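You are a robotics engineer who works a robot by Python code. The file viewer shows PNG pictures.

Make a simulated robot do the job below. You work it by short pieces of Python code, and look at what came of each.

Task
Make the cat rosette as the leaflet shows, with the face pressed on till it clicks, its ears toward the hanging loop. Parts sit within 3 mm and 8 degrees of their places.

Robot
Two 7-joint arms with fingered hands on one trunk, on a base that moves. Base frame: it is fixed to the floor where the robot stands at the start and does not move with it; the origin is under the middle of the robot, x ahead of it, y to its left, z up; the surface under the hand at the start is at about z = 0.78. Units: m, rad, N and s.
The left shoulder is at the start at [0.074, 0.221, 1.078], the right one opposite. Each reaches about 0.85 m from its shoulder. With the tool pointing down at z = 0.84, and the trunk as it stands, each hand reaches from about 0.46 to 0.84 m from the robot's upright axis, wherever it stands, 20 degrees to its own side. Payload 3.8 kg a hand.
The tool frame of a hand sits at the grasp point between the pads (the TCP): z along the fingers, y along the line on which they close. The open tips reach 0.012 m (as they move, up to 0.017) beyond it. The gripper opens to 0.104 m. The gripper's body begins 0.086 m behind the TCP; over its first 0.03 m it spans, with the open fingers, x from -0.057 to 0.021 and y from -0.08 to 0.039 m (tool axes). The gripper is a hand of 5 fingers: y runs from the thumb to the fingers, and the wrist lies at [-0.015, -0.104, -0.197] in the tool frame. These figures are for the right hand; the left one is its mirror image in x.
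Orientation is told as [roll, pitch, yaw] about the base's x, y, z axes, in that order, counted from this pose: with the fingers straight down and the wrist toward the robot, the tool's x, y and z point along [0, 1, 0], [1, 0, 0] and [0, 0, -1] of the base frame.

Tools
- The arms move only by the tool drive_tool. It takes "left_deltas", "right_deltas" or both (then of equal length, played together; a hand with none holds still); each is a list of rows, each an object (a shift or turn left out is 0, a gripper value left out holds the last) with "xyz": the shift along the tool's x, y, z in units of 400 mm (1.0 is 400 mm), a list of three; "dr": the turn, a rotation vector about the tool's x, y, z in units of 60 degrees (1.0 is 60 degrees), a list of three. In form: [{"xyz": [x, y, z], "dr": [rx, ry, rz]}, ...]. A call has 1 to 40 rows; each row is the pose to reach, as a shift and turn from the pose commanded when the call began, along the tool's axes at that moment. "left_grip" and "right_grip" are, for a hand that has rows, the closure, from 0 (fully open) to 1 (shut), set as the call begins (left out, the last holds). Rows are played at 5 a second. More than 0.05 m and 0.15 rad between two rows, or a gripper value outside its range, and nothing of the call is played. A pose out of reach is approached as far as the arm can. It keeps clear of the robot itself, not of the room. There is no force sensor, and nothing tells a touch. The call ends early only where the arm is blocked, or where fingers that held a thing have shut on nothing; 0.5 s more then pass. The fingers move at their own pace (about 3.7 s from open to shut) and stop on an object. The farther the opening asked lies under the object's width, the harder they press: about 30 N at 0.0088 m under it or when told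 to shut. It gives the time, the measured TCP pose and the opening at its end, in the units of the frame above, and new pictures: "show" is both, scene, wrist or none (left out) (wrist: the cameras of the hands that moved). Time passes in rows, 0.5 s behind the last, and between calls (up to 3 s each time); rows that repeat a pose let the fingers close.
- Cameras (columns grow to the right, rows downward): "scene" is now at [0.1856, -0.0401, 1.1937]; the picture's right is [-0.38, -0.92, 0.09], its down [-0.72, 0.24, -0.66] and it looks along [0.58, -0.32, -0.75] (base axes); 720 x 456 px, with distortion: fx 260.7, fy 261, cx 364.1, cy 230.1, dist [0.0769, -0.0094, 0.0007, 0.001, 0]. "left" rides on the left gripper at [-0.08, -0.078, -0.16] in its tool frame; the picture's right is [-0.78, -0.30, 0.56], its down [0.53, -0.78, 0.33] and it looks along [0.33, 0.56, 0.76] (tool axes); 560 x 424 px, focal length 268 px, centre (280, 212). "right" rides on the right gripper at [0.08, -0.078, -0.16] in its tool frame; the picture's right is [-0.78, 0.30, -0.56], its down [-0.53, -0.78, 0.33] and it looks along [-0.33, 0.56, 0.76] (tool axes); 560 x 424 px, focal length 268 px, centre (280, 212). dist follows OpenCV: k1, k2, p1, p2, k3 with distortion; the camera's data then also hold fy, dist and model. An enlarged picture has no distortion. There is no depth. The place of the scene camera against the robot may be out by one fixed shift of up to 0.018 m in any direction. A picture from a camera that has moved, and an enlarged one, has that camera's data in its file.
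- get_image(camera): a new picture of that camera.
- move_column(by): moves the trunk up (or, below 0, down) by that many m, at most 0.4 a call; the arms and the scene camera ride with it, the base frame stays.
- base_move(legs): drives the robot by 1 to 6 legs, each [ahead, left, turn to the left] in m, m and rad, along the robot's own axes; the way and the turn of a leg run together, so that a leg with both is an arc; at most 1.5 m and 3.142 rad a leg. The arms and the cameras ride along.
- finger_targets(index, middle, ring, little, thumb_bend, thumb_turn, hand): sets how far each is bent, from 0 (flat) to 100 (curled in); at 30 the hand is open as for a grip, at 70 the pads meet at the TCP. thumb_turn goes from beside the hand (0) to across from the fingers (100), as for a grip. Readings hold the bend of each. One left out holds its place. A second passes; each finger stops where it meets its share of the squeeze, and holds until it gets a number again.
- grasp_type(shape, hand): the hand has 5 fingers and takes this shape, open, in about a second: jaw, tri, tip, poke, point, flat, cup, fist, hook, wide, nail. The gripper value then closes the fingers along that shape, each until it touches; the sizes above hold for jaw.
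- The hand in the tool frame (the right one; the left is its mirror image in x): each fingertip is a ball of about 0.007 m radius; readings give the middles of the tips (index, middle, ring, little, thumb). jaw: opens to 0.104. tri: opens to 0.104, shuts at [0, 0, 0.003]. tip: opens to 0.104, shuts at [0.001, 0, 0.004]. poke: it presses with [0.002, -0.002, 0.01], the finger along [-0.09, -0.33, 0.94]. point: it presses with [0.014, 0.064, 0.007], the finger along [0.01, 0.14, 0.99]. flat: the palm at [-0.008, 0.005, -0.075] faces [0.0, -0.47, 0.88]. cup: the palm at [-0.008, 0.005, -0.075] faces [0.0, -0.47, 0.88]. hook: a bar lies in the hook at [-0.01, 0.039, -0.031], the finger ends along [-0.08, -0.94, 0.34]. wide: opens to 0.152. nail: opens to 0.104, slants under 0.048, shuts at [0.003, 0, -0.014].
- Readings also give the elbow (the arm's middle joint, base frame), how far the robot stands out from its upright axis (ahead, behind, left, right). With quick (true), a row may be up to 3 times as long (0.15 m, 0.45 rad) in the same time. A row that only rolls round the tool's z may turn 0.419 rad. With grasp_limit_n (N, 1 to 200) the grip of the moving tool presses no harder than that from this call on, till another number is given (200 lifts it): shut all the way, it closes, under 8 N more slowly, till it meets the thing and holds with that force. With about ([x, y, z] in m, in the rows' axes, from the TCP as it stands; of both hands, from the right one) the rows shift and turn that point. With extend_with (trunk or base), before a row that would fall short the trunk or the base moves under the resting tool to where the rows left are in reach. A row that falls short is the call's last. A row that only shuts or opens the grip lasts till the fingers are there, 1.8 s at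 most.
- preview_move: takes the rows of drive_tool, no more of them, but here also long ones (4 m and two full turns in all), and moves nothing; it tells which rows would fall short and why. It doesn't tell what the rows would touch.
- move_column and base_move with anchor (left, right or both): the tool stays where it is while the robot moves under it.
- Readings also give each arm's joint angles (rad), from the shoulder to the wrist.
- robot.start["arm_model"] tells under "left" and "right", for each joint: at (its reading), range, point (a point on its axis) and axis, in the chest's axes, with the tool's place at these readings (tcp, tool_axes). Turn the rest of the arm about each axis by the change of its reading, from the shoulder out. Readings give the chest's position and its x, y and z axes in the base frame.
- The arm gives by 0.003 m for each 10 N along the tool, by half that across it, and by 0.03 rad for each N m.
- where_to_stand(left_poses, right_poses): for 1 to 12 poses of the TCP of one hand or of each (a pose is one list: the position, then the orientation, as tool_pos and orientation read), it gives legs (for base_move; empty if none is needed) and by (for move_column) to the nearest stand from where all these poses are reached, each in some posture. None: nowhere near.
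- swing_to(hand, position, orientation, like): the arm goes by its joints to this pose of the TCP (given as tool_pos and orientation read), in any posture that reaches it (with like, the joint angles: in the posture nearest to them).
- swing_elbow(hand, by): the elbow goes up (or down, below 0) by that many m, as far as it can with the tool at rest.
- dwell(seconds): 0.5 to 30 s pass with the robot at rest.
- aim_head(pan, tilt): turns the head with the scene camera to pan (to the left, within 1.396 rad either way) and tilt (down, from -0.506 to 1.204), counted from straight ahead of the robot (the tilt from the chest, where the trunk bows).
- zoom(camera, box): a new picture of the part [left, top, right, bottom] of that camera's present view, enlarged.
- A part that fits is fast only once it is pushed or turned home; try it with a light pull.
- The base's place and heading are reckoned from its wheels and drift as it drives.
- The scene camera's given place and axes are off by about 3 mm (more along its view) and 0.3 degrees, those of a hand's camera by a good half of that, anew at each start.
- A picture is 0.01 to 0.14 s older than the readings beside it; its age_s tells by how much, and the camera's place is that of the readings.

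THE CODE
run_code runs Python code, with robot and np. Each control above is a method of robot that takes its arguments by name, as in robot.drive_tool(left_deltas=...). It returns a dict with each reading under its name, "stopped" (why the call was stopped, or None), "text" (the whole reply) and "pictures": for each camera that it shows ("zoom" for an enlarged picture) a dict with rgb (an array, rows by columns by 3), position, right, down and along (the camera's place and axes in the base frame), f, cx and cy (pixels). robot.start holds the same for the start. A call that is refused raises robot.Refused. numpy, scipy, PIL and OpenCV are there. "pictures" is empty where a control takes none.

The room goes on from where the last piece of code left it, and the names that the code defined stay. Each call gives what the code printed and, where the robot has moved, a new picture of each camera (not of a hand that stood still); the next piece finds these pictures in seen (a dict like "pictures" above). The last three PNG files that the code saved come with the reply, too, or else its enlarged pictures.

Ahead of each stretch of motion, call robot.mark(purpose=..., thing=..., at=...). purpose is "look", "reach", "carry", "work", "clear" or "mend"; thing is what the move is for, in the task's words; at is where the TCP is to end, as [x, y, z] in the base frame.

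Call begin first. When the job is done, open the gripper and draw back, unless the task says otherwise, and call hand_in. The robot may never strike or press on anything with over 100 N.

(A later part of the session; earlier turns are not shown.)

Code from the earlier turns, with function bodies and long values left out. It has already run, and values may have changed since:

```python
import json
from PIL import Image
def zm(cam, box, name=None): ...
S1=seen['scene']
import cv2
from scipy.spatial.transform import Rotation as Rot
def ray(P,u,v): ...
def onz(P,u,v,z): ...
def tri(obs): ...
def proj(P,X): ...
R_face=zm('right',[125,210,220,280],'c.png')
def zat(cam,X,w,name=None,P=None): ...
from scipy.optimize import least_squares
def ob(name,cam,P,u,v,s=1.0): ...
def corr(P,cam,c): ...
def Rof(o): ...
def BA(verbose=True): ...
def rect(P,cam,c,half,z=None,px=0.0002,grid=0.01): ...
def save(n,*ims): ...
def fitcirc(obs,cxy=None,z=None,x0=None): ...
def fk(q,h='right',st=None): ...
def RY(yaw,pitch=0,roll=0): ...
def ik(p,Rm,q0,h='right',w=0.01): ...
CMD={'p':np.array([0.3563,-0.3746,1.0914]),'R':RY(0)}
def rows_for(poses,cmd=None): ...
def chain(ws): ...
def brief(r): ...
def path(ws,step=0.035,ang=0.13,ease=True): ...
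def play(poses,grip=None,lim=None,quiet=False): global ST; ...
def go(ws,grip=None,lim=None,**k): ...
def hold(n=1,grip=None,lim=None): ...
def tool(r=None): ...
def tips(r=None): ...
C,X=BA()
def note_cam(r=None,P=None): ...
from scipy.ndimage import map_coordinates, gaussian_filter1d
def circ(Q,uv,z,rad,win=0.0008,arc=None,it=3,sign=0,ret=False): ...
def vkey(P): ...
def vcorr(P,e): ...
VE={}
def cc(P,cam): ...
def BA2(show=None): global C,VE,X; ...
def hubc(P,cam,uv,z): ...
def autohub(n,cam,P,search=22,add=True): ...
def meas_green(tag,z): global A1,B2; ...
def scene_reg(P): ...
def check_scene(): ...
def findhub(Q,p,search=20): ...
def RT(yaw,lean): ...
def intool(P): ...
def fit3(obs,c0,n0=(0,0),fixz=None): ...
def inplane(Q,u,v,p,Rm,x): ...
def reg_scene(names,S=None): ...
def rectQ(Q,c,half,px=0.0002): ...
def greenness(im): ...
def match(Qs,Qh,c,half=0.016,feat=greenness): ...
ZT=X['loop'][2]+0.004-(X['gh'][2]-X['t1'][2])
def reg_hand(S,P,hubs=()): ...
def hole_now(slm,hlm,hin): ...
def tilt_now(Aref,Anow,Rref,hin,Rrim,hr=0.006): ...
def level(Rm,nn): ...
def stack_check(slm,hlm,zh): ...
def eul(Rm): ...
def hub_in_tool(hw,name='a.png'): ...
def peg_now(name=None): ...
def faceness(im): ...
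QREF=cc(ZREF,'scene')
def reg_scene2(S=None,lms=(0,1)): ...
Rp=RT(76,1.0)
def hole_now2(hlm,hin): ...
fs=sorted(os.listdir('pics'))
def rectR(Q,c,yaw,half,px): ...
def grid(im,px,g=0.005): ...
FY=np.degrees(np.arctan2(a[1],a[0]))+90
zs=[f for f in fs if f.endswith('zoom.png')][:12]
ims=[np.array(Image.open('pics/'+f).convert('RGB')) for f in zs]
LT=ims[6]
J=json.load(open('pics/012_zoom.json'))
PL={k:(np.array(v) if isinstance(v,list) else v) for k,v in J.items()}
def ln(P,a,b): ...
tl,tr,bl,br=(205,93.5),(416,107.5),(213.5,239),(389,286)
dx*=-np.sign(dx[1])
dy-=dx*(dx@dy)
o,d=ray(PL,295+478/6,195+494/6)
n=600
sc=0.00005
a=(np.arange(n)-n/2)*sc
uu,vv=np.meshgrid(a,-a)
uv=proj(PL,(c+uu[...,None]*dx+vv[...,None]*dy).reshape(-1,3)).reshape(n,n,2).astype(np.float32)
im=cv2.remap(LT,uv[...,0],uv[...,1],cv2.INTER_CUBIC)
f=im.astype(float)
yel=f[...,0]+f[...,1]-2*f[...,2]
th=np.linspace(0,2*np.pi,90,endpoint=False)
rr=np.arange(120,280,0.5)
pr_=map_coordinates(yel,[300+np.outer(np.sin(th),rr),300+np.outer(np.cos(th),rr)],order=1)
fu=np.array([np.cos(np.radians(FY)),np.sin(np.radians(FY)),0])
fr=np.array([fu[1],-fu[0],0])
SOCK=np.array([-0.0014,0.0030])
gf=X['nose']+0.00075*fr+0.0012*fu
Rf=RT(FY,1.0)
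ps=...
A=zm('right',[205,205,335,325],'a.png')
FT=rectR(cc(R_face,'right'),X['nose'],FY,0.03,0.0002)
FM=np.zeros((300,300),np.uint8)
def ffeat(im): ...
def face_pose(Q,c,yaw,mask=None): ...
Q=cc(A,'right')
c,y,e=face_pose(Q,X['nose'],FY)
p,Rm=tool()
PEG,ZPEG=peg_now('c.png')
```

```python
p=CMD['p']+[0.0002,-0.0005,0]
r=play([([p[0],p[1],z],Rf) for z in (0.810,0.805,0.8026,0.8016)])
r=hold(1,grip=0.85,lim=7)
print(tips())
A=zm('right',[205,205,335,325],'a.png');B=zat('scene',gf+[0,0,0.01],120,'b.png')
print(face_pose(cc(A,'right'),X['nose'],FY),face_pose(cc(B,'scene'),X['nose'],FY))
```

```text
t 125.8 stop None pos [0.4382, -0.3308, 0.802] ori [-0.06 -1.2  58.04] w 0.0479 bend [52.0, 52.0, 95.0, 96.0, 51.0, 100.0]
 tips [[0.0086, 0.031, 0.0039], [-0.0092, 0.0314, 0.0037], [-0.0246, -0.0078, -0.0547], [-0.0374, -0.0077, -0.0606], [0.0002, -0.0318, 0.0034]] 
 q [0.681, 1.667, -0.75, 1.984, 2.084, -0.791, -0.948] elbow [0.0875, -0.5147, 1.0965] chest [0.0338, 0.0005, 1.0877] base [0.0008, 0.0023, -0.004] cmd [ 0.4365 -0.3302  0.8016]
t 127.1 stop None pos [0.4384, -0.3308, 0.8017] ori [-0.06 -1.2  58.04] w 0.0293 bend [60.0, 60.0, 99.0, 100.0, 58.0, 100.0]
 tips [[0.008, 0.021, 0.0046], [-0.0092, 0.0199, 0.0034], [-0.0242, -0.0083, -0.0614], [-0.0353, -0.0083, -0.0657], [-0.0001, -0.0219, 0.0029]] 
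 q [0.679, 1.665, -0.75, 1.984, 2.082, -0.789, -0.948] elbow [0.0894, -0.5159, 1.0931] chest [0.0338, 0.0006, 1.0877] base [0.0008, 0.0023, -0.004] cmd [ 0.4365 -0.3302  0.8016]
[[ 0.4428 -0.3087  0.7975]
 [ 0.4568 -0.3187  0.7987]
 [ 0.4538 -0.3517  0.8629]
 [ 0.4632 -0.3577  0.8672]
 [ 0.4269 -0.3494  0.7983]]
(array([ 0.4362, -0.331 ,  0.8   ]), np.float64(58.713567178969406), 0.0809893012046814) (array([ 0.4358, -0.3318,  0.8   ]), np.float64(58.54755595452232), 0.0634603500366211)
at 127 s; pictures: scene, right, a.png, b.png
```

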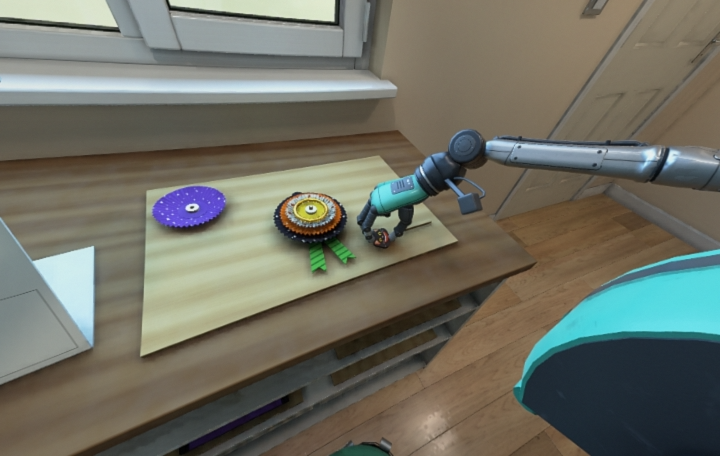

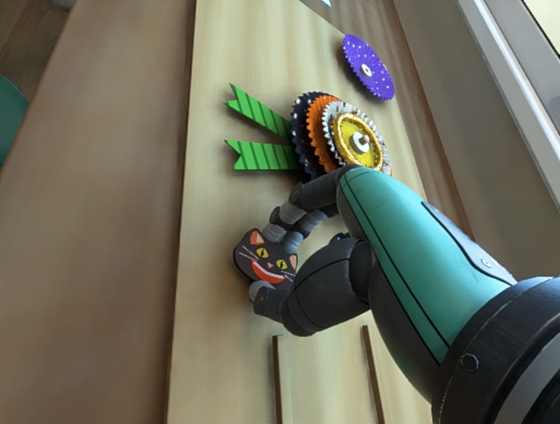

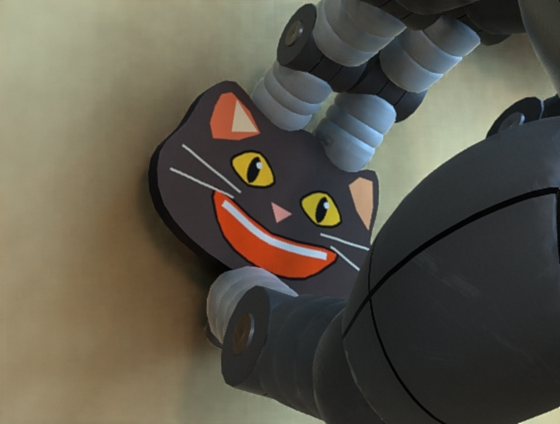

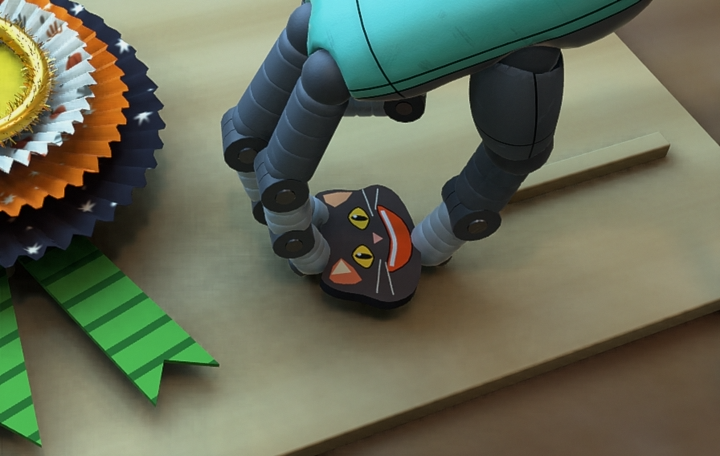

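```python
A_ref=A
Q=cc(A,'right');c,y,e=face_pose(Q,X['nose'],FY);nose_px=proj(Q,c)[0];nin=onz(intool(A),*nose_px,0.0017);dyaw=58.63-58.1
sin_=nin+np.array([-SOCK[0],SOCK[1],0]);print('nose in tool',nin,'socket',sin_)
S=reg_scene2(lms=());Zt=zm('scene',[275,215,385,285],'c.png');Qs=cc(Zt,'scene')
# tails direction from their green area
cT=np.array([0.44,-0.213,ZT]);gm=greenness(rectQ(Qs,cT,0.07))>0.5;ii,jj=np.nonzero(gm);xx=cT[0]-(ii-350)*0.0002-PEG[0];yy=cT[1]-(jj-350)*0.0002-PEG[1]
ok=np.hypot(xx,yy)>0.103;an=np.degrees(np.arctan2(-yy[ok],-xx[ok]));print('tails',an.mean(),np.percentile(an,[0.5,99.5]).mean())
Qz=cc(ZPEG,'scene');a=circ(Qz,(181,107),X['loop'][2],0.0135,win=0.002,arc=(-90,70),sign=1);l=onz(Qz,*a[0],X['loop'][2]);print(a,l,np.degrees(np.arctan2(*(l-PEG)[1::-1])))
robot.mark(purpose="carry",thing="cat face",at=[float(PEG[0]),float(PEG[1]),0.846])
p=CMD['p'].copy()
r=play([(p+[0,0,d],Rf) for d in(0.005,0.013,0.024,0.036)])
A=zm('right',[205,205,335,325],'a.png');B=zat('scene',gf+[0,0,0.035],120,'b.png')
```

```text
nose in tool [ 0.0005 -0.002   0.0017] socket [0.0019 0.001  0.0017]
scene reg 1 [-0.0001 -0.0001 -0.0001  0.     -0.      0.    ] [ 0. -0.]
tails -5.330217793096528 -5.494653224546752
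(array([181.5421, 112.3916]), np.float64(13.9), 0.016, 63) [ 0.6324 -0.2331  0.7968] -6.138960670976248
t 128.4 stop None pos [0.4362, -0.33, 0.8372] ori [-0.06 -1.2  58.04] w 0.0291 bend [60.0, 60.0, 100.0, 100.0, 58.0, 100.0]
 tips [[0.0089, 0.0204, 0.004], [-0.0073, 0.0204, 0.0036], [-0.025, -0.0042, -0.0644], [-0.0371, -0.0049, -0.0695], [-0.0001, -0.0219, 0.0029]] 
 q [0.719, 1.716, -0.709, 2.014, 2.124, -0.845, -0.913] elbow [0.0811, -0.5111, 1.1063] chest [0.0338, 0.0005, 1.0877] base [0.0008, 0.0023, -0.004] cmd [ 0.4365 -0.3302  0.8376]
at 128 s; pictures: scene, right, c.png, a.png, b.png
```

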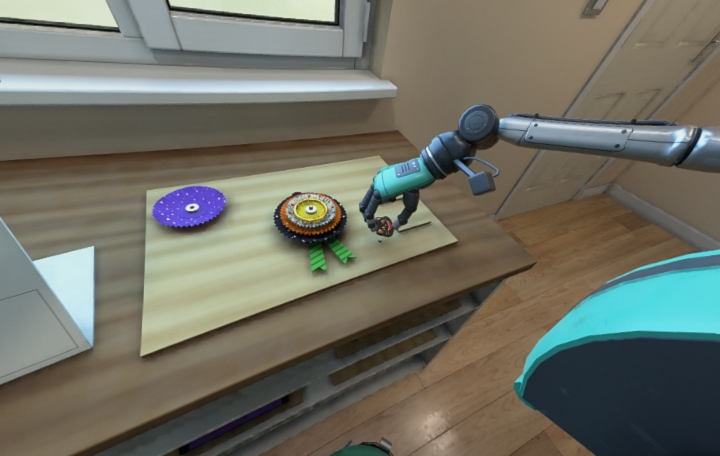

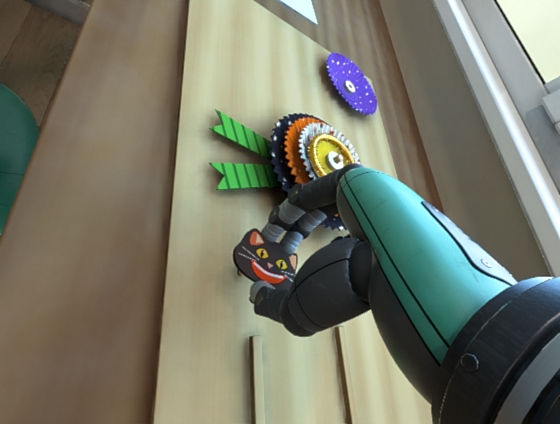

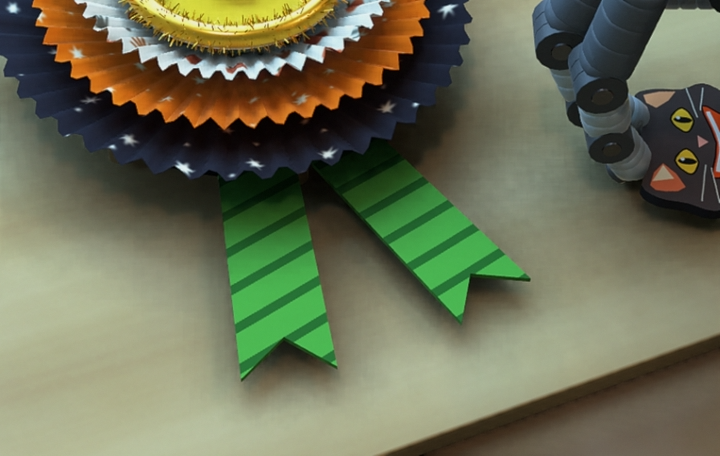

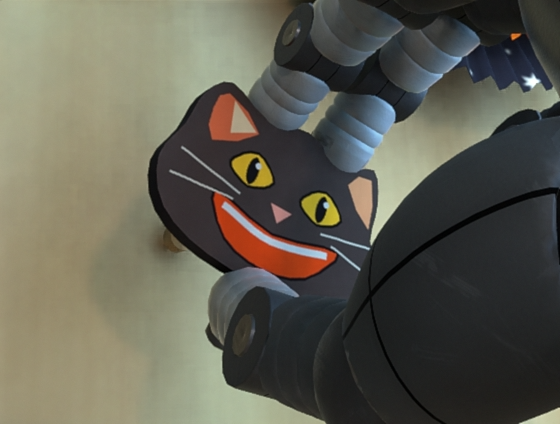

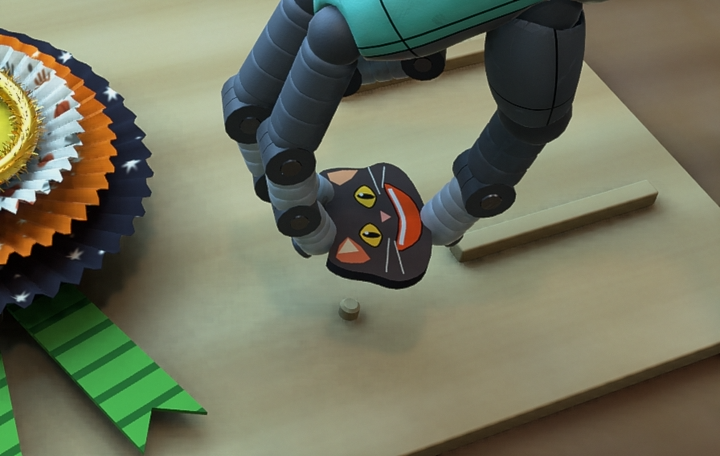

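```python
S=reg_scene2(lms=(0,));B=zat('scene',X['nose'],120,None,S);Q=cc(B,'scene')
est=X['nose']+SOCK[0]*fr+SOCK[1]*fu;est[2]=0.7892
uv=proj(Q,est)[0];u0,v0=int(uv[0])-30,int(uv[1])-35
im=cv2.resize(B['rgb'][v0:v0+60,u0:u0+60],None,fx=12,fy=12,interpolation=cv2.INTER_CUBIC);im=np.clip((im.astype(float)-30)*2,0,255).astype(np.uint8);im2=im.copy()
th=np.linspace(0,2*np.pi,40)
for z,rad in((0.7892,0.0035),(0.7942,0.0023)):
    pts=proj(Q,est*[1,1,0]+np.stack([rad*np.cos(th),rad*np.sin(th),z+0*th],1))
    cv2.polylines(im2,[np.int32((pts-[u0,v0]+0.5)*12)],True,(255,0,0),1)
save('a.png',im,im2);print(u0,v0,est)
print('face before, same camera',face_pose(QREF,X['nose'],FY))
```

```text
scene reg 1 [-0.     -0.0002 -0.      0.     -0.      0.    ] [-0. -0.]
330 205 [ 0.4354 -0.3271  0.7892]
face before, same camera (array([ 0.4354, -0.3305,  0.8   ]), np.float64(58.00280969048604), 0.02685260772705078)
at 128 s; pictures: a.png
```

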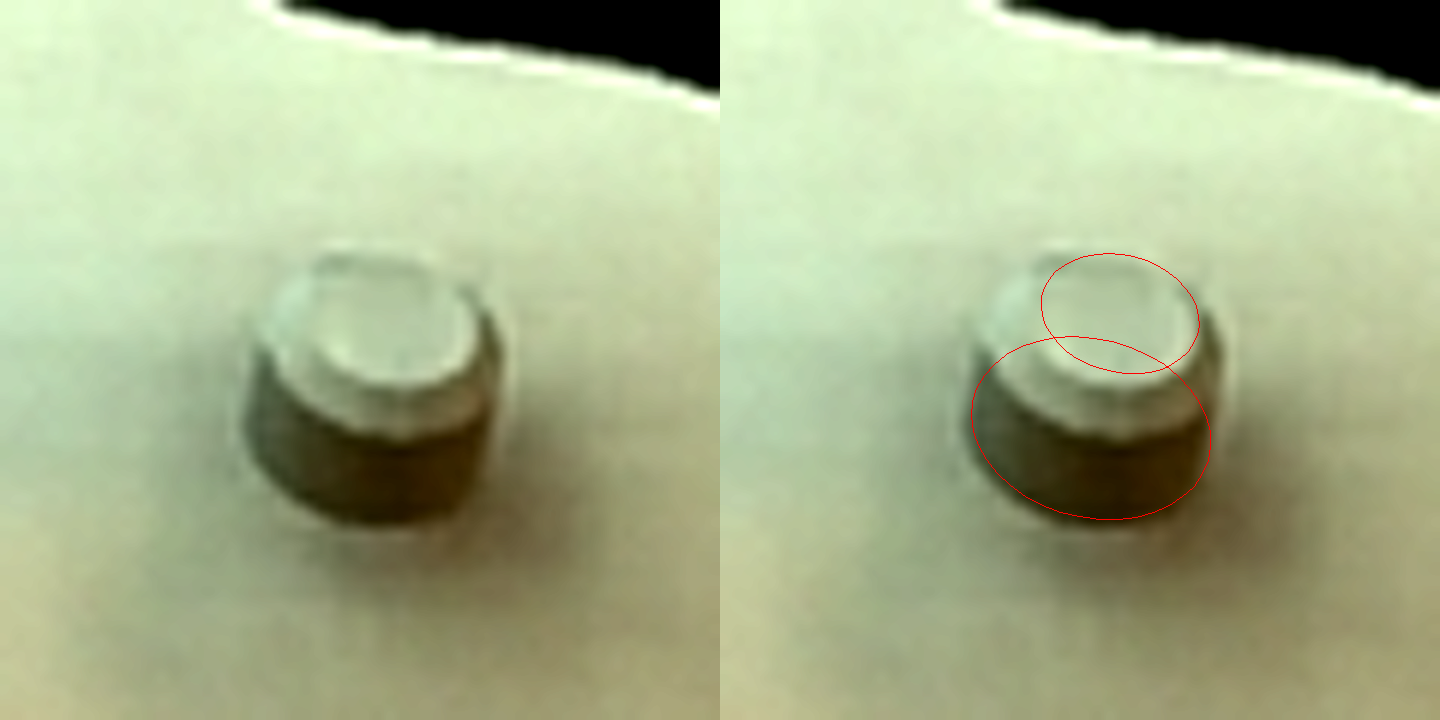

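```python
SOCK=np.array([-0.0016,0.0030]);sin_=nin+np.array([-SOCK[0],SOCK[1],0])
PEG,ZPEG=peg_now()
Rp=RT(-6.6,1.0)
pp=PEG+[0,0,0.014]-Rp@sin_
ps=path([(CMD['p']+[0.015,0.015,0.026],RT(50,1)),(pp+[-0.012,-0.012,0.014],RT(-3,1)),(pp+[0,0,0.007],Rp)],step=0.024)
r=play(ps+[(pp+[0,0,0.004],Rp),(pp+[0,0,0.002],Rp),(pp+[0,0,0.0008],Rp),(pp,Rp)])
A=zm('right',[205,205,335,325],'a.png');B=zat('scene',PEG,120,'b.png')
```

```text
peg [ 0.5426 -0.2234  0.8403] (array([253.1553, 169.498 ]), np.float64(2.77), 0.036, 70)
t 131.6 stop None pos [0.5416, -0.2262, 0.8545] ori [ 0.   -1.03 -6.76] w 0.0291 bend [60.0, 60.0, 100.0, 100.0, 58.0, 100.0]
 tips [[0.0089, 0.0204, 0.004], [-0.0073, 0.0204, 0.0036], [-0.025, -0.0042, -0.0644], [-0.0373, -0.0044, -0.0712], [0.001, -0.0222, 0.0034]] 
 q [0.963, 0.988, -0.719, 2.105, 0.707, -1.485, 0.939] elbow [0.2094, -0.453, 0.9662] chest [0.0339, 0.0005, 1.0877] base [0.0008, 0.0023, -0.004] cmd [ 0.5413 -0.2254  0.856 ]
at 132 s; pictures: scene, right, a.png, b.png
```

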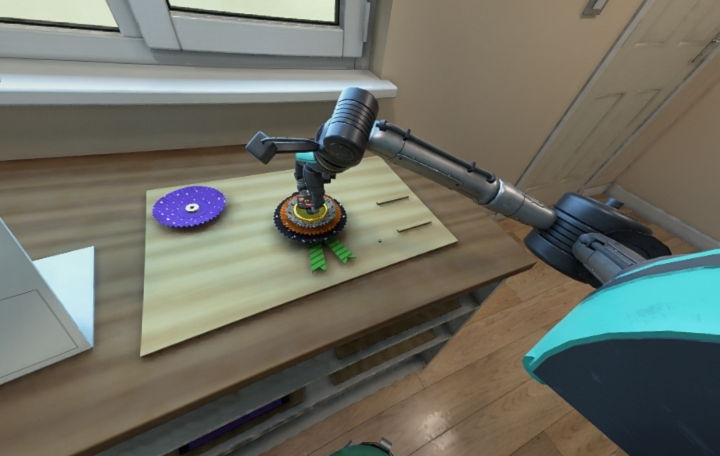

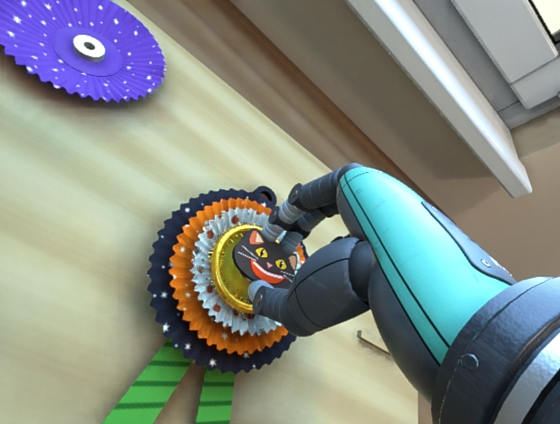

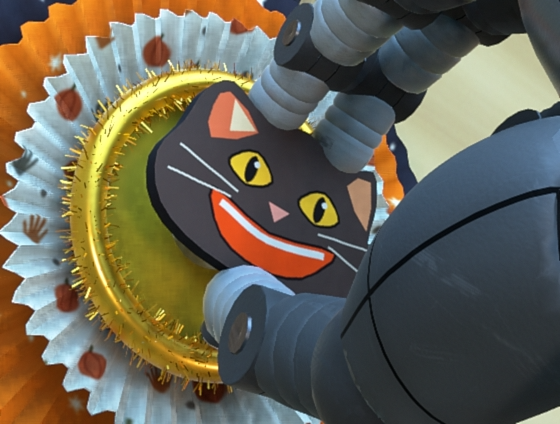

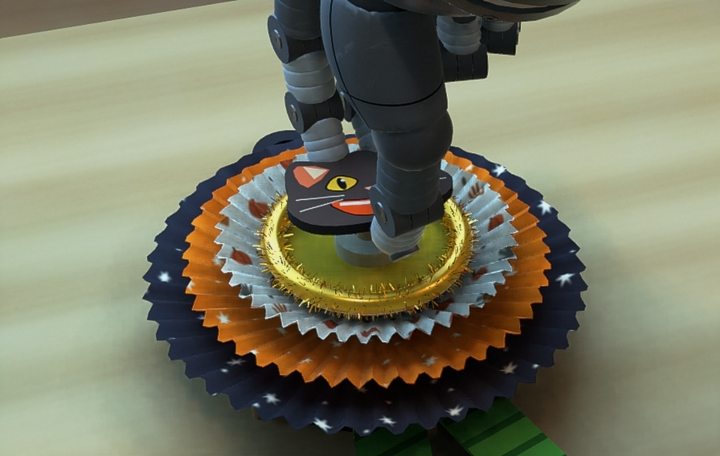

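```python
ML=FM.copy();ML[:,150:]=0;MH=FM.copy();MH[:,245:]=0;MH[205:]=0
LOOP=np.array([0.6324,-0.2331,X['loop'][2]])
def gfeat(im): return cv2.GaussianBlur(im.astype(np.float32),(0,0),1.5)[...,1]/40+3*greenness(im)
def reg_hand3(S,P):
    O=[]
    for c in (np.array([0.446,-0.190,ZT]),):
        Qs=cc(zat('scene',c,120,None,S),'scene');Qh=corr(zat('right',c,150,None,P),'right',C)
        uv,sc=match(Qs,Qh,c,half=0.013,feat=gfeat);print('tail',round(sc,2),uv-proj(Qh,c)[0])
        if sc>0.8: O.append((Qh,c,uv,1.5))
    Qh=corr(zat('right',X['purple'],94,None,P),'right',C);a=findhub(Qh,X['purple'],search=26);print('purple',a[0]-proj(Qh,X['purple'])[0],a[1:]);O.append((Qh,X['purple'],a[0],3))
    Qs=cc(zat('scene',LOOP,120,None,S),'scene');a=circ(Qs,proj(Qs,LOOP)[0],LOOP[2],0.0139,win=0.001,arc=(0,90),sign=1)
    Qh=corr(zat('right',LOOP,94,None,P),'right',C);a=circ(Qh,proj(Qh,LOOP)[0],LOOP[2],0.0139,win=0.002,arc=(-115,55),sign=1);print('loop',a[0]-proj(Qh,LOOP)[0],a[1:])
    if abs(a[1]-13.9)<0.4: O.append((Qh,LOOP,a[0],2))
    s=least_squares(lambda e:np.concatenate([(proj(vcorr(Q,e),p)[0]-uv)/sg for Q,p,uv,sg in O]+[e/np.array([0.0015]*3+[0.001]*3)]),np.zeros(6),x_scale=0.001)
    VE[vkey(P)]=s.x;print('hand reg',len(O),s.x,s.fun[:-6].round(1))
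def face_now(g,yaw,ms=ML,mh=MH):
    S=reg_scene2(lms=(0,));P=robot.get_image(camera='right')['pictures']['right'];reg_hand3(S,P)
    Qa=cc(zat('right',g,110,None,P),'right');Qb=cc(zat('scene',g,120,None,S),'scene')
    a=face_pose(Qa,g,yaw,mh);b=face_pose(Qb,g,yaw,ms);print(a,b)
    n,e=tri([(Qa,*proj(Qa,a[0])[0]),(Qb,*proj(Qb,b[0])[0])])
    u=np.array([np.cos(np.radians(a[1])),np.sin(np.radians(a[1])),0]);off=SOCK[0]*np.array([u[1],-u[0],0])+SOCK[1]*u
    print('nose',n,np.round(e,4),'SOCKET-PEG tri',n+off-PEG,'hand',a[0]+off-PEG,'scene',b[0]+off-PEG);return n+off
p,Rm=tool();s=face_now(p+Rm@nin,-6.1)
```

```text
scene reg 2 [ 0.0003 -0.0002 -0.0004  0.     -0.      0.    ] [ 0. -0. -0.  0.]
tail 0.98 [-5.7652  4.9279]
purple [-12.9035  -2.8975] (np.float64(4.24), 0.029, 72)
loop [-6.7958  1.5322] (np.float64(13.89), 0.001, 68)
hand reg 3 [-0.0007 -0.0005 -0.0012  0.0007 -0.0006 -0.    ] [-0.5 -0.1  0.5  0.4  0.6 -0.3]
(array([ 0.5395, -0.2249,  0.8528]), np.float64(-6.904738365517952), 0.1440068483352661) (array([ 0.5409, -0.2246,  0.8528]), np.float64(-7.07518891932431), 0.15454864501953125)
nose [ 0.5385 -0.2236  0.855 ] [0.0001 0.0001] SOCKET-PEG tri [-0.0009  0.0011  0.0147] hand [ 0.0001 -0.0002  0.0124] scene [0.0015 0.     0.0124]
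at 132 s; pictures: 560_zoom.png, 561_zoom.png, 562_zoom.png
```

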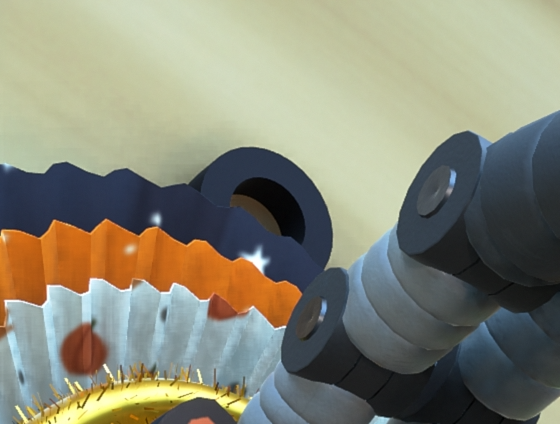

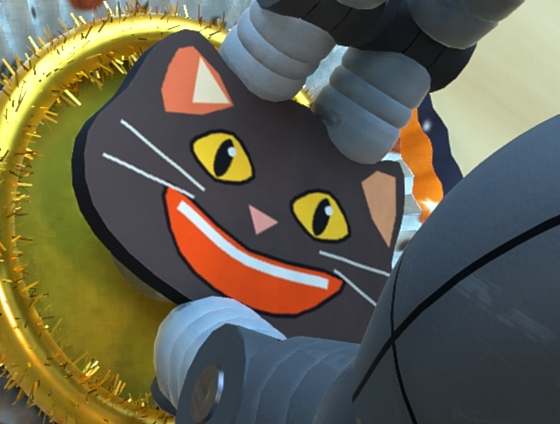

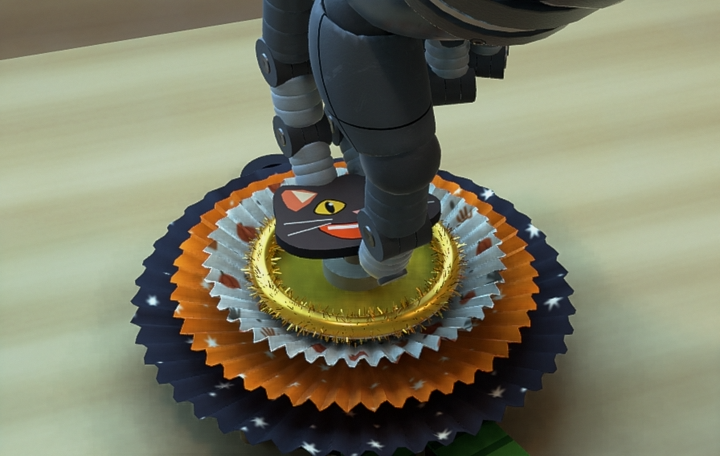

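```python
def face6(views,c,yaw,zprior=None):
    """nose point and rotation of the face from several views"""
    a=(np.arange(300)-150)*0.0002;l,u=np.meshgrid(-a,-a);L=np.stack([u,l,0*u],-1).reshape(-1,3);T=ffeat(FT)
    def f(x):
        Rm=Rot.from_euler('zxy',[yaw+x[5],x[3],x[4]],degrees=True).as_matrix();pts=c+x[:3]/1000+L@Rm.T;res=[]
        for Q,M in views:
            uv=proj(Q,pts).reshape(300,300,2).astype(np.float32);v=ffeat(cv2.remap(Q['rgb'],uv[...,0],uv[...,1],cv2.INTER_CUBIC))[M>0][::2];t=T[M>0][::2]
            res.append((v-v.mean())/v.std()-(t-t.mean())/t.std())
        if zprior is not None: res.append([x[2]*zprior])
        return np.concatenate(res)
    x=np.zeros(6)
    for _ in range(14):
        r0=f(x);Jm=np.stack([(f(x+e)-f(x-e))/2/np.linalg.norm(e) for e in np.diag([0.1,0.1,0.1,0.5,0.5,0.4])],1);w=1/np.sqrt(1+(r0/0.4)**2)
        if zprior is not None: w[-1]=1
        x-=np.linalg.lstsq(Jm*w[:,None],r0*w,rcond=None)[0]
    Rm=Rot.from_euler('zxy',[yaw+x[5],x[3],x[4]],degrees=True).as_matrix();n=c+x[:3]/1000
    top=n+Rm@[SOCK[1],-SOCK[0],0];mouth=n+Rm@[SOCK[1],-SOCK[0],-0.0108]
    print('top',top,'mouth-peg',mouth-PEG,'tilt x,y',x[3:5].round(2),'yaw',round(yaw+x[5],2),'res',round(float(np.median(np.abs(f(x)))),3));return top,Rm
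er=lambda M:cv2.erode(M,np.ones((9,9),np.uint8))
ML2=er(ML);ML2[:,140:]=0;MH2=er(MH)
c=np.array([0.539,-0.224,0.8543])
face6([(cc(A,'right'),MH2)],c,-6.9);face6([(cc(A,'right'),MH2),(cc(B,'scene'),ML2)],c,-6.9)
print('at the grip:');face6([(cc(A_ref,'right'),MH2)],np.array([0.4362,-0.331,0.8]),58.7);
```

```text
top [ 0.5421 -0.2229  0.8541] mouth-peg [-0.0004  0.0004  0.003 ] tilt x,y [-0.58 -0.23] yaw -7.16 res 0.132
top [ 0.5418 -0.2225  0.8549] mouth-peg [-0.0008  0.0009  0.0037] tilt x,y [-0.16 -0.  ] yaw -7.02 res 0.121
at the grip:
top [ 0.4354 -0.3279  0.8014] mouth-peg [-0.1071 -0.1044 -0.0498] tilt x,y [ 0.28 -0.28] yaw 58.65 res 0.07
at 132 s; pictures: none, as the robot has not moved
```

```python
Rp=RT(-5.8,1.0);p=CMD['p']+[0.0004,-0.0005,0]
r=play([(p+[0,0,-d],Rp) for d in (0.001,0.0025,0.004,0.0052,0.0062)])
def face_view(z):
    global A,B
    S=reg_scene2(lms=(0,));P=robot.get_image(camera='right')['pictures']['right'];reg_hand3(S,P)
    A=zm('right',[205,205,335,325],'a.png');B=zat('scene',PEG,120,'b.png',S)
    c=np.array([0.5395,-0.2246,z]);a=face_pose(cc(A,'right'),c,-6.2,MH)
    face6([(cc(A,'right'),MH2)],a[0],a[1]);return face6([(cc(A,'right'),MH2),(cc(B,'scene'),ML2)],a[0],a[1])
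top,Rm=face_view(0.848)
```

```text
t 132.8 stop None pos [0.5412, -0.2255, 0.8509] ori [ 0.   -1.03 -5.73] w 0.0291 bend [60.0, 60.0, 100.0, 100.0, 58.0, 100.0]
 tips [[0.0089, 0.0204, 0.004], [-0.008, 0.0194, 0.0029], [-0.025, -0.0042, -0.0644], [-0.0373, -0.0044, -0.0712], [0.001, -0.0222, 0.0034]] 
 q [0.953, 0.991, -0.721, 2.101, 0.707, -1.461, 0.923] elbow [0.2066, -0.4569, 0.9627] chest [0.0338, 0.0005, 1.0877] base [0.0008, 0.0023, -0.004] cmd [ 0.5417 -0.2259  0.8498]
scene reg 2 [ 0.0004 -0.0001 -0.0004  0.0001 -0.     -0.0001] [ 0.  -0.  -0.   0.1]
tail 0.98 [12.0529  1.9154]
purple [18.3684 10.2091] (np.float64(4.25), 0.03, 72)
loop [9.7692 6.8046] (np.float64(13.93), 0.002, 68)
hand reg 3 [ 0.0007  0.      0.0009 -0.0001  0.0019  0.0001] [-0.1  0.  -0.5  0.2  0.1 -0.5]
top [ 0.5425 -0.2228  0.8507] mouth-peg [ 0.      0.0003 -0.0005] tilt x,y [-1.57 -0.34] yaw -5.48 res 0.131
top [ 0.5423 -0.2226  0.8511] mouth-peg [-0.0002  0.0006 -0.0001] tilt x,y [-1.39 -0.12] yaw -5.46 res 0.123
at 133 s; pictures: scene, right, a.png, b.png
```

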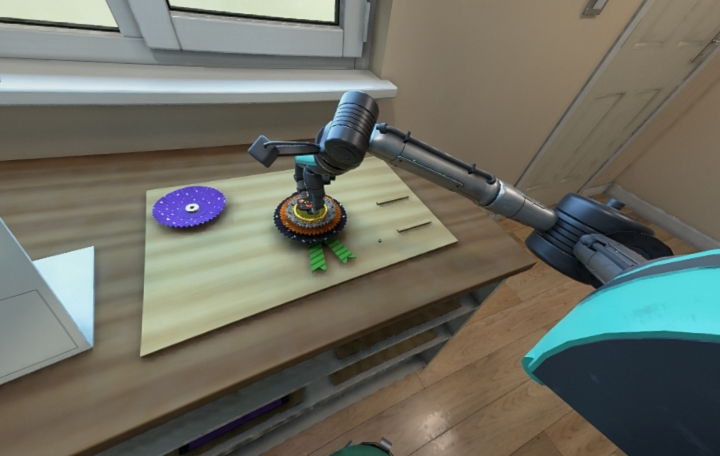

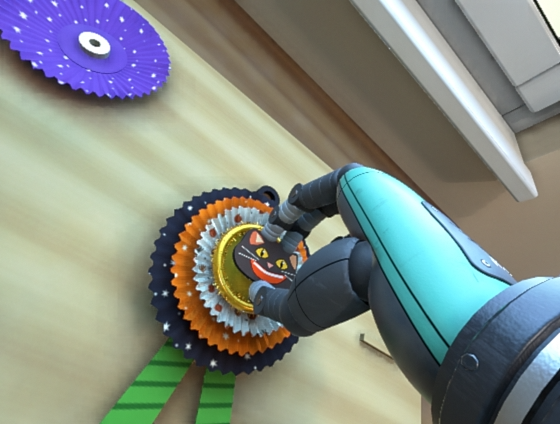

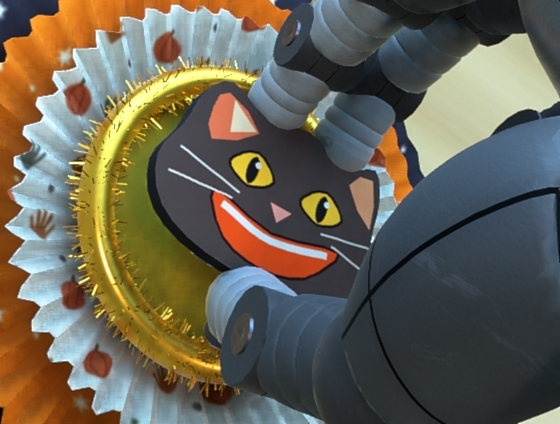

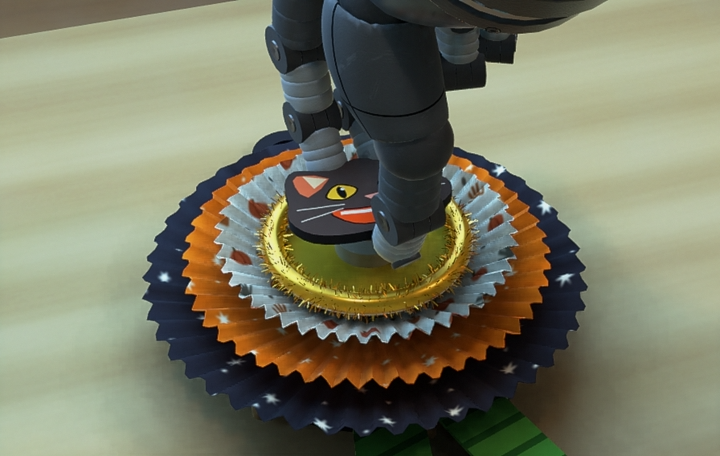

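```python
p=CMD['p'].copy();Rp=RT(-6.2,1.0)
r=play([(p+[0,-0.0005,0.003],Rp),(p+[0.0001,-0.0009,0.003],Rp),(p+[0.0001,-0.0009,0.0015],Rp),(p+[0.0001,-0.0009,0.0],Rp)])
top,Rm=face_view(0.849)
```

```text
t 133.8 stop None pos [0.5413, -0.2256, 0.8511] ori [ 0.   -1.15 -6.25] w 0.0287 bend [60.0, 60.0, 100.0, 100.0, 58.0, 100.0]
 tips [[0.0089, 0.0204, 0.004], [-0.0082, 0.0193, 0.004], [-0.025, -0.0042, -0.0644], [-0.0373, -0.0044, -0.0712], [0.001, -0.0222, 0.0034]] 
 q [0.953, 0.99, -0.721, 2.101, 0.702, -1.468, 0.93] elbow [0.2076, -0.4551, 0.9616] chest [0.0339, 0.0006, 1.0877] base [0.0008, 0.0023, -0.004] cmd [ 0.5418 -0.2268  0.8498]
scene reg 2 [ 0.0003 -0.0001 -0.0003  0.     -0.     -0.    ] [ 0. -0. -0.  0.]
tail 0.96 [10.1524  6.7572]
purple [10.9046  7.3955] (np.float64(4.27), 0.028, 72)
loop [8.4372 7.0738] (np.float64(13.95), 0.003, 68)
hand reg 3 [ 0.0005 -0.0002 -0.      0.0005  0.0016 -0.0005] [-0.5 -0.2 -0.   0.4  0.2 -0.4]
top [ 0.5429 -0.2227  0.8506] mouth-peg [ 0.0004  0.0005 -0.0005] tilt x,y [-1.63 -0.18] yaw -5.96 res 0.129
top [ 0.5429 -0.2226  0.8507] mouth-peg [ 0.0003  0.0005 -0.0005] tilt x,y [-1.62 -0.03] yaw -6.01 res 0.123
at 134 s; pictures: scene, a.png, b.png
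```

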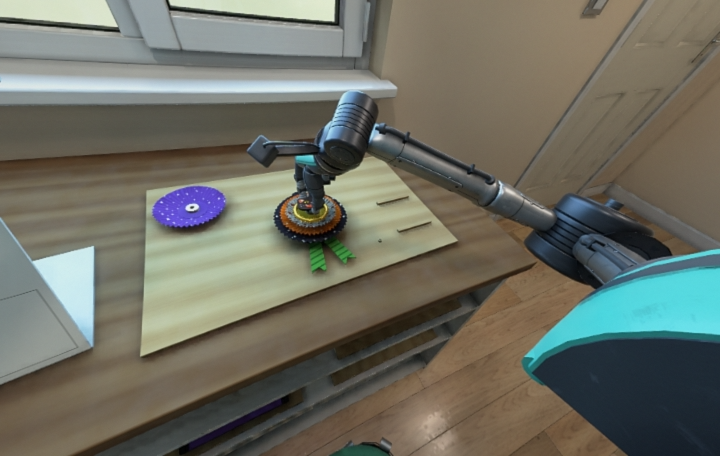

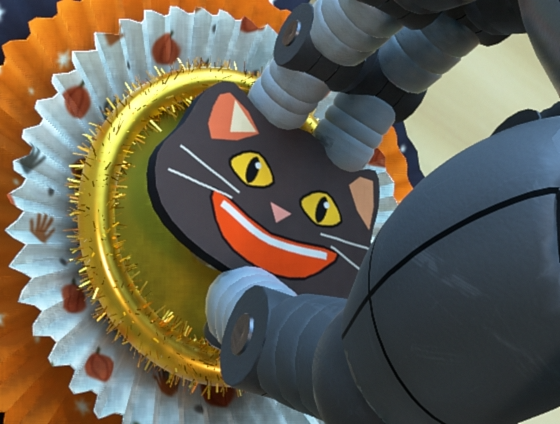

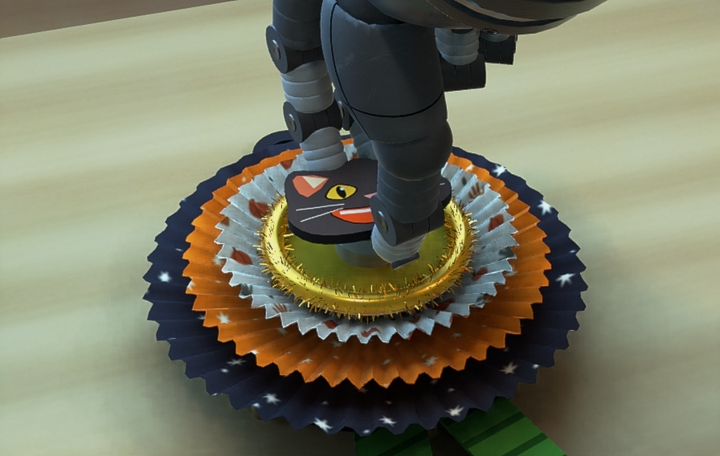

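```python
robot.mark(purpose="work",thing="cat face",at=[0.5417,-0.2266,0.845])
p=CMD['p'].copy()
r=play([(p+[0,0,-d],Rp) for d in (0.0003,0.001,0.002,0.003)],grip=0.9,lim=15)
top,Rm=face_view(0.848)
```

```text
t 134.9 stop None pos [0.5416, -0.2258, 0.8477] ori [ 0.   -1.15 -6.25] w 0.0264 bend [60.0, 60.0, 100.0, 100.0, 59.0, 100.0]
 tips [[0.0089, 0.0204, 0.004], [-0.0082, 0.0193, 0.004], [-0.025, -0.0042, -0.0644], [-0.0373, -0.0044, -0.0712], [-0.0007, -0.0212, 0.0031]] 
 q [0.942, 0.991, -0.723, 2.101, 0.695, -1.457, 0.934] elbow [0.2065, -0.4559, 0.9604] chest [0.0339, 0.0006, 1.0877] base [0.0008, 0.0023, -0.004] cmd [ 0.5418 -0.2268  0.8468]
scene reg 2 [ 0.0003 -0.     -0.0004  0.     -0.     -0.0001] [ 0.  -0.  -0.   0.1]
tail 0.94 [  6.1847 -12.063 ]
purple [ 6.6711 -6.8887] (np.float64(4.28), 0.026, 72)
loop [ 5.0391 -5.0189] (np.float64(13.98), 0.003, 72)
hand reg 3 [-0.0001  0.0009 -0.0001 -0.0013  0.0003 -0.0001] [-0.   0.7  0.5  0.4 -0.6 -0.9]
top [ 0.5428 -0.224   0.8457] mouth-peg [ 0.0002 -0.0006 -0.0054] tilt x,y [-0.19 -0.39] yaw -4.77 res 0.135
top [ 0.5424 -0.2236  0.8466] mouth-peg [-0.0002 -0.     -0.0046] tilt x,y [0.64 0.04] yaw -4.45 res 0.128
at 135 s; pictures: scene, right, a.png, b.png
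```

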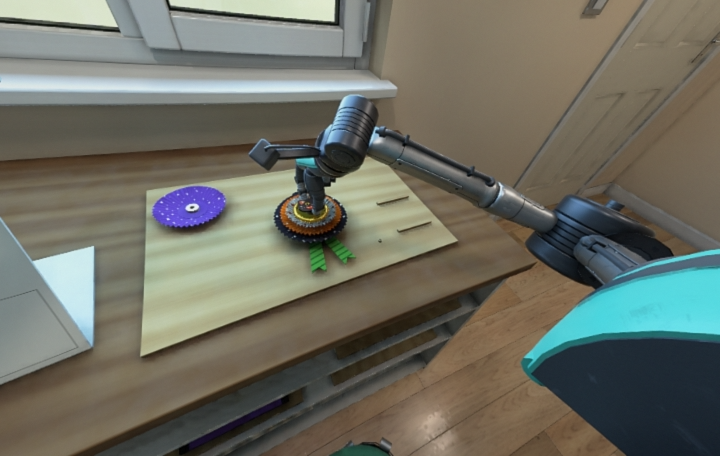

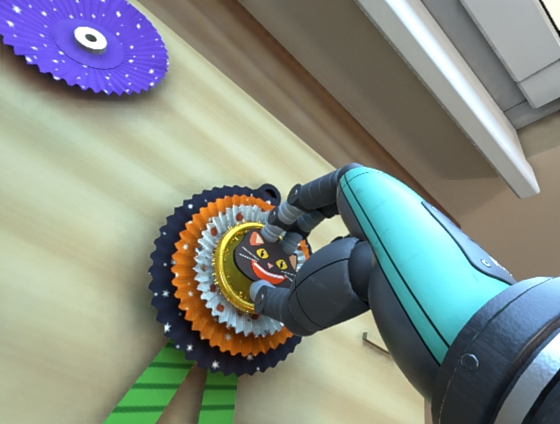

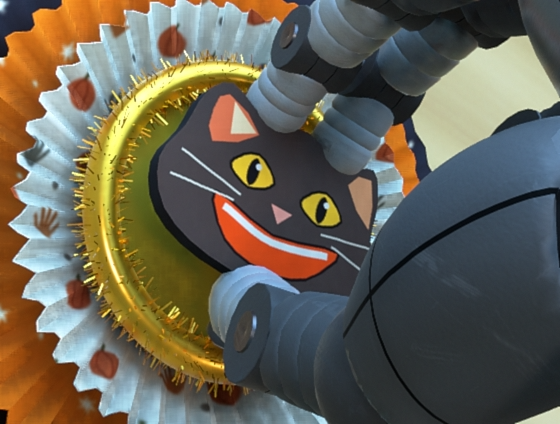

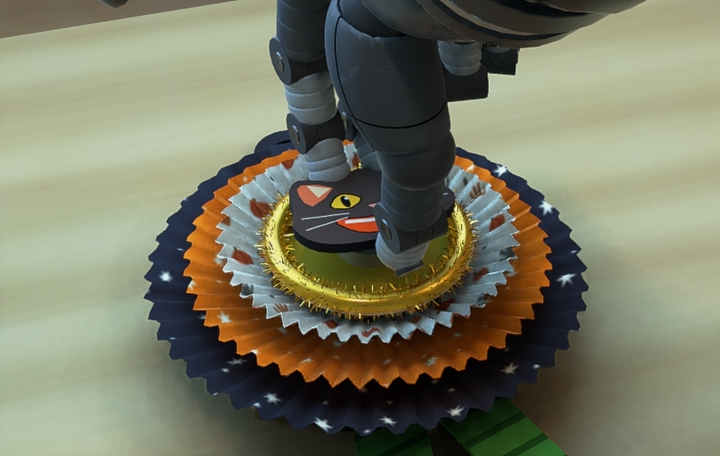

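```python
p=CMD['p'].copy();Rp=RT(-7.3,1.0)
r=play([(p+[0,0.0003,-0.0003],Rp)],quiet=True)
robot.mark(purpose="clear",thing="cat face",at=[0.5418,-0.2265,0.868])
r=play([(p+[0,0.0003,0.0006],Rp)],grip=0.60)
r=play([(p+[0,0.0003,d],Rp) for d in (0.006,0.014,0.022)])
robot.mark(purpose="reach",thing="cat face",at=[0.5425,-0.2255,0.856])
ST=robot.grasp_type(shape="poke",hand="right");brief(ST)
print(tips())
A=zm('right',[205,205,335,325],'a.png');B=zat('scene',PEG,120,'b.png')
```

```text
t 136.8 stop None pos [0.5408, -0.2265, 0.8469] ori [ 0.06 -1.09 -7.33] w 0.0413 bend [54.0, 53.0, 96.0, 98.0, 54.0, 100.0]
 tips [[0.0087, 0.028, 0.004], [-0.0083, 0.0285, 0.004], [-0.0253, -0.007, -0.0555], [-0.0357, -0.0078, -0.0642], [0.0008, -0.0279, 0.0034]] 
 q [0.944, 0.984, -0.726, 2.101, 0.682, -1.471, 0.951] elbow [0.2074, -0.4557, 0.9602] chest [0.0338, -0.0005, 1.0881] base [0.0008, 0.0023, -0.004] cmd [ 0.5418 -0.2265  0.8474]
t 137.8 stop None pos [0.5424, -0.228, 0.8681] ori [ 0.06 -1.09 -7.33] w 0.0411 bend [54.0, 53.0, 95.0, 96.0, 54.0, 100.0]
 tips [[0.0087, 0.028, 0.004], [-0.0083, 0.0285, 0.004], [-0.0247, -0.0067, -0.0545], [-0.0368, -0.0078, -0.0617], [0.0008, -0.0279, 0.0034]] 
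 q [0.984, 0.977, -0.702, 2.108, 0.721, -1.522, 0.935] elbow [0.2149, -0.4572, 0.9628] chest [0.0338, -0.0005, 1.0881] base [0.0008, 0.0023, -0.004] cmd [ 0.5418 -0.2265  0.8688]
t 139.4 stop None pos [0.5422, -0.2279, 0.8679] ori [ 0.06 -1.09 -7.33] w 0.0 bend [65.0, 90.0, 92.0, 93.0, 100.0, 93.0]
 tips [[0.001, 0.0068, 0.0045], [-0.0091, -0.0034, -0.0418], [-0.0248, -0.0065, -0.0511], [-0.0383, -0.009, -0.0575], [0.0111, 0.0007, -0.0389]] 
 q [0.984, 0.977, -0.702, 2.108, 0.719, -1.522, 0.935] elbow [0.2131, -0.4528, 0.9639] chest [0.0337, -0.0005, 1.0881] base [0.0008, 0.0023, -0.004] cmd [ 0.5418 -0.2265  0.8688]
[[ 0.5492 -0.2278  0.8635]
 [ 0.5369 -0.2364  0.9096]
 [ 0.5316 -0.2516  0.9188]
 [ 0.5273 -0.2647  0.9252]
 [ 0.5436 -0.2169  0.9068]]
at 139 s; pictures: scene, right, a.png, b.png
```

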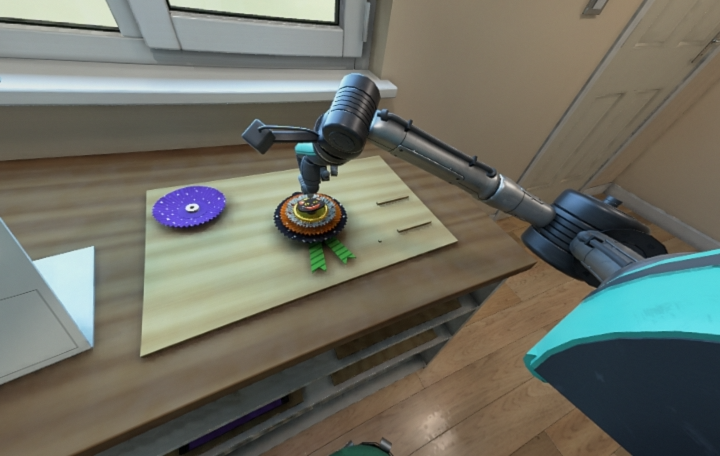

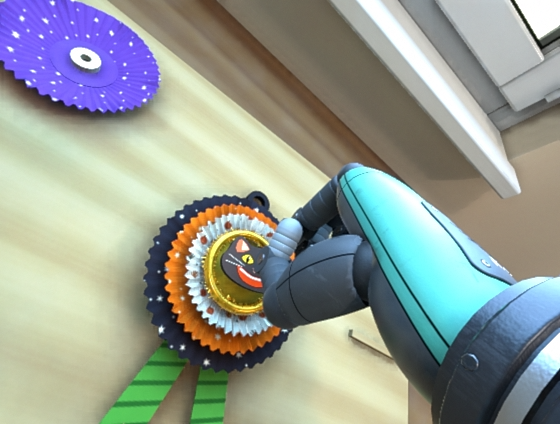

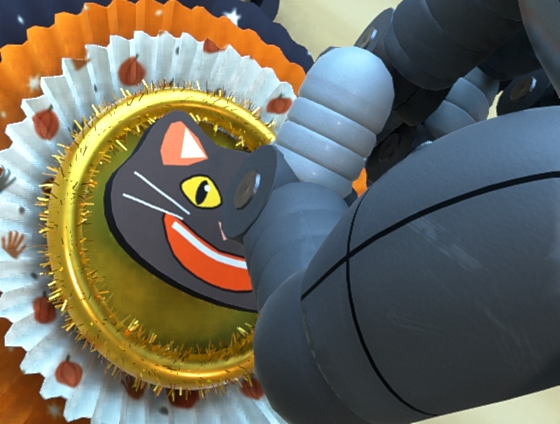

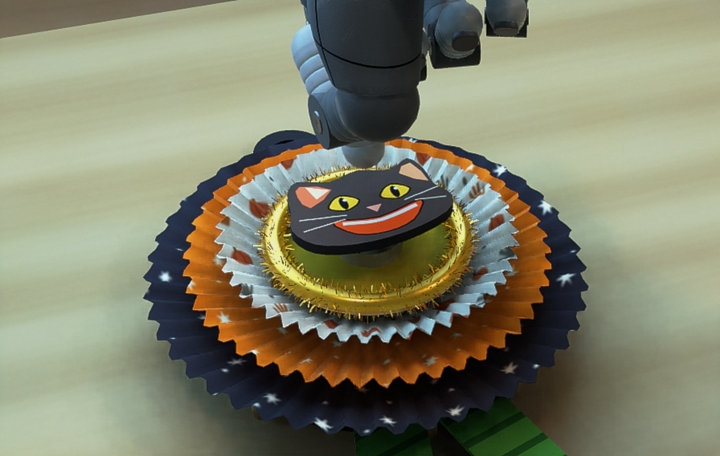

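```python
MA=er(FM);MHL=er(ML);MHL[:,115:]=0
def face_full(z,mh=MHL,ms=MA):
    global A,B
    S=reg_scene2(lms=(0,));P=robot.get_image(camera='right')['pictures']['right'];reg_hand3(S,P)
    A=zm('right',[190,205,320,325],'a.png');B=zat('scene',PEG,120,'b.png',S)
    c=np.array([0.5395,-0.2246,z]);a=face_pose(cc(B,'scene'),c,-6.2,ms)
    face6([(cc(B,'scene'),ms)],a[0],a[1]);return face6([(cc(A,'right'),mh),(cc(B,'scene'),ms)],a[0],a[1])
top,Rm=face_full(0.846);B_before=B
```

```text
scene reg 2 [ 0.0003 -0.0002 -0.0003  0.0001 -0.     -0.    ] [ 0. -0. -0.  0.]
tail 0.99 [9.542  0.2057]
purple [ 6.4151 -3.6536] (np.float64(4.28), 0.03, 72)
loop [ 8.7046 -0.8778] (np.float64(14.0), 0.005, 70)
hand reg 3 [ 0.0004  0.0004 -0.0008 -0.0002  0.0011 -0.0011] [-0.6 -0.1  0.5  0.5 -0.1 -0.3]
top [ 0.5441 -0.2239  0.8443] mouth-peg [ 0.0015 -0.0005 -0.0069] tilt x,y [-0.18  0.14] yaw -5.63 res 0.1
top [ 0.5432 -0.2235  0.8451] mouth-peg [ 0.0006 -0.     -0.006 ] tilt x,y [0.09 0.21] yaw -5.33 res 0.097
at 139 s; pictures: a.png, b.png
```

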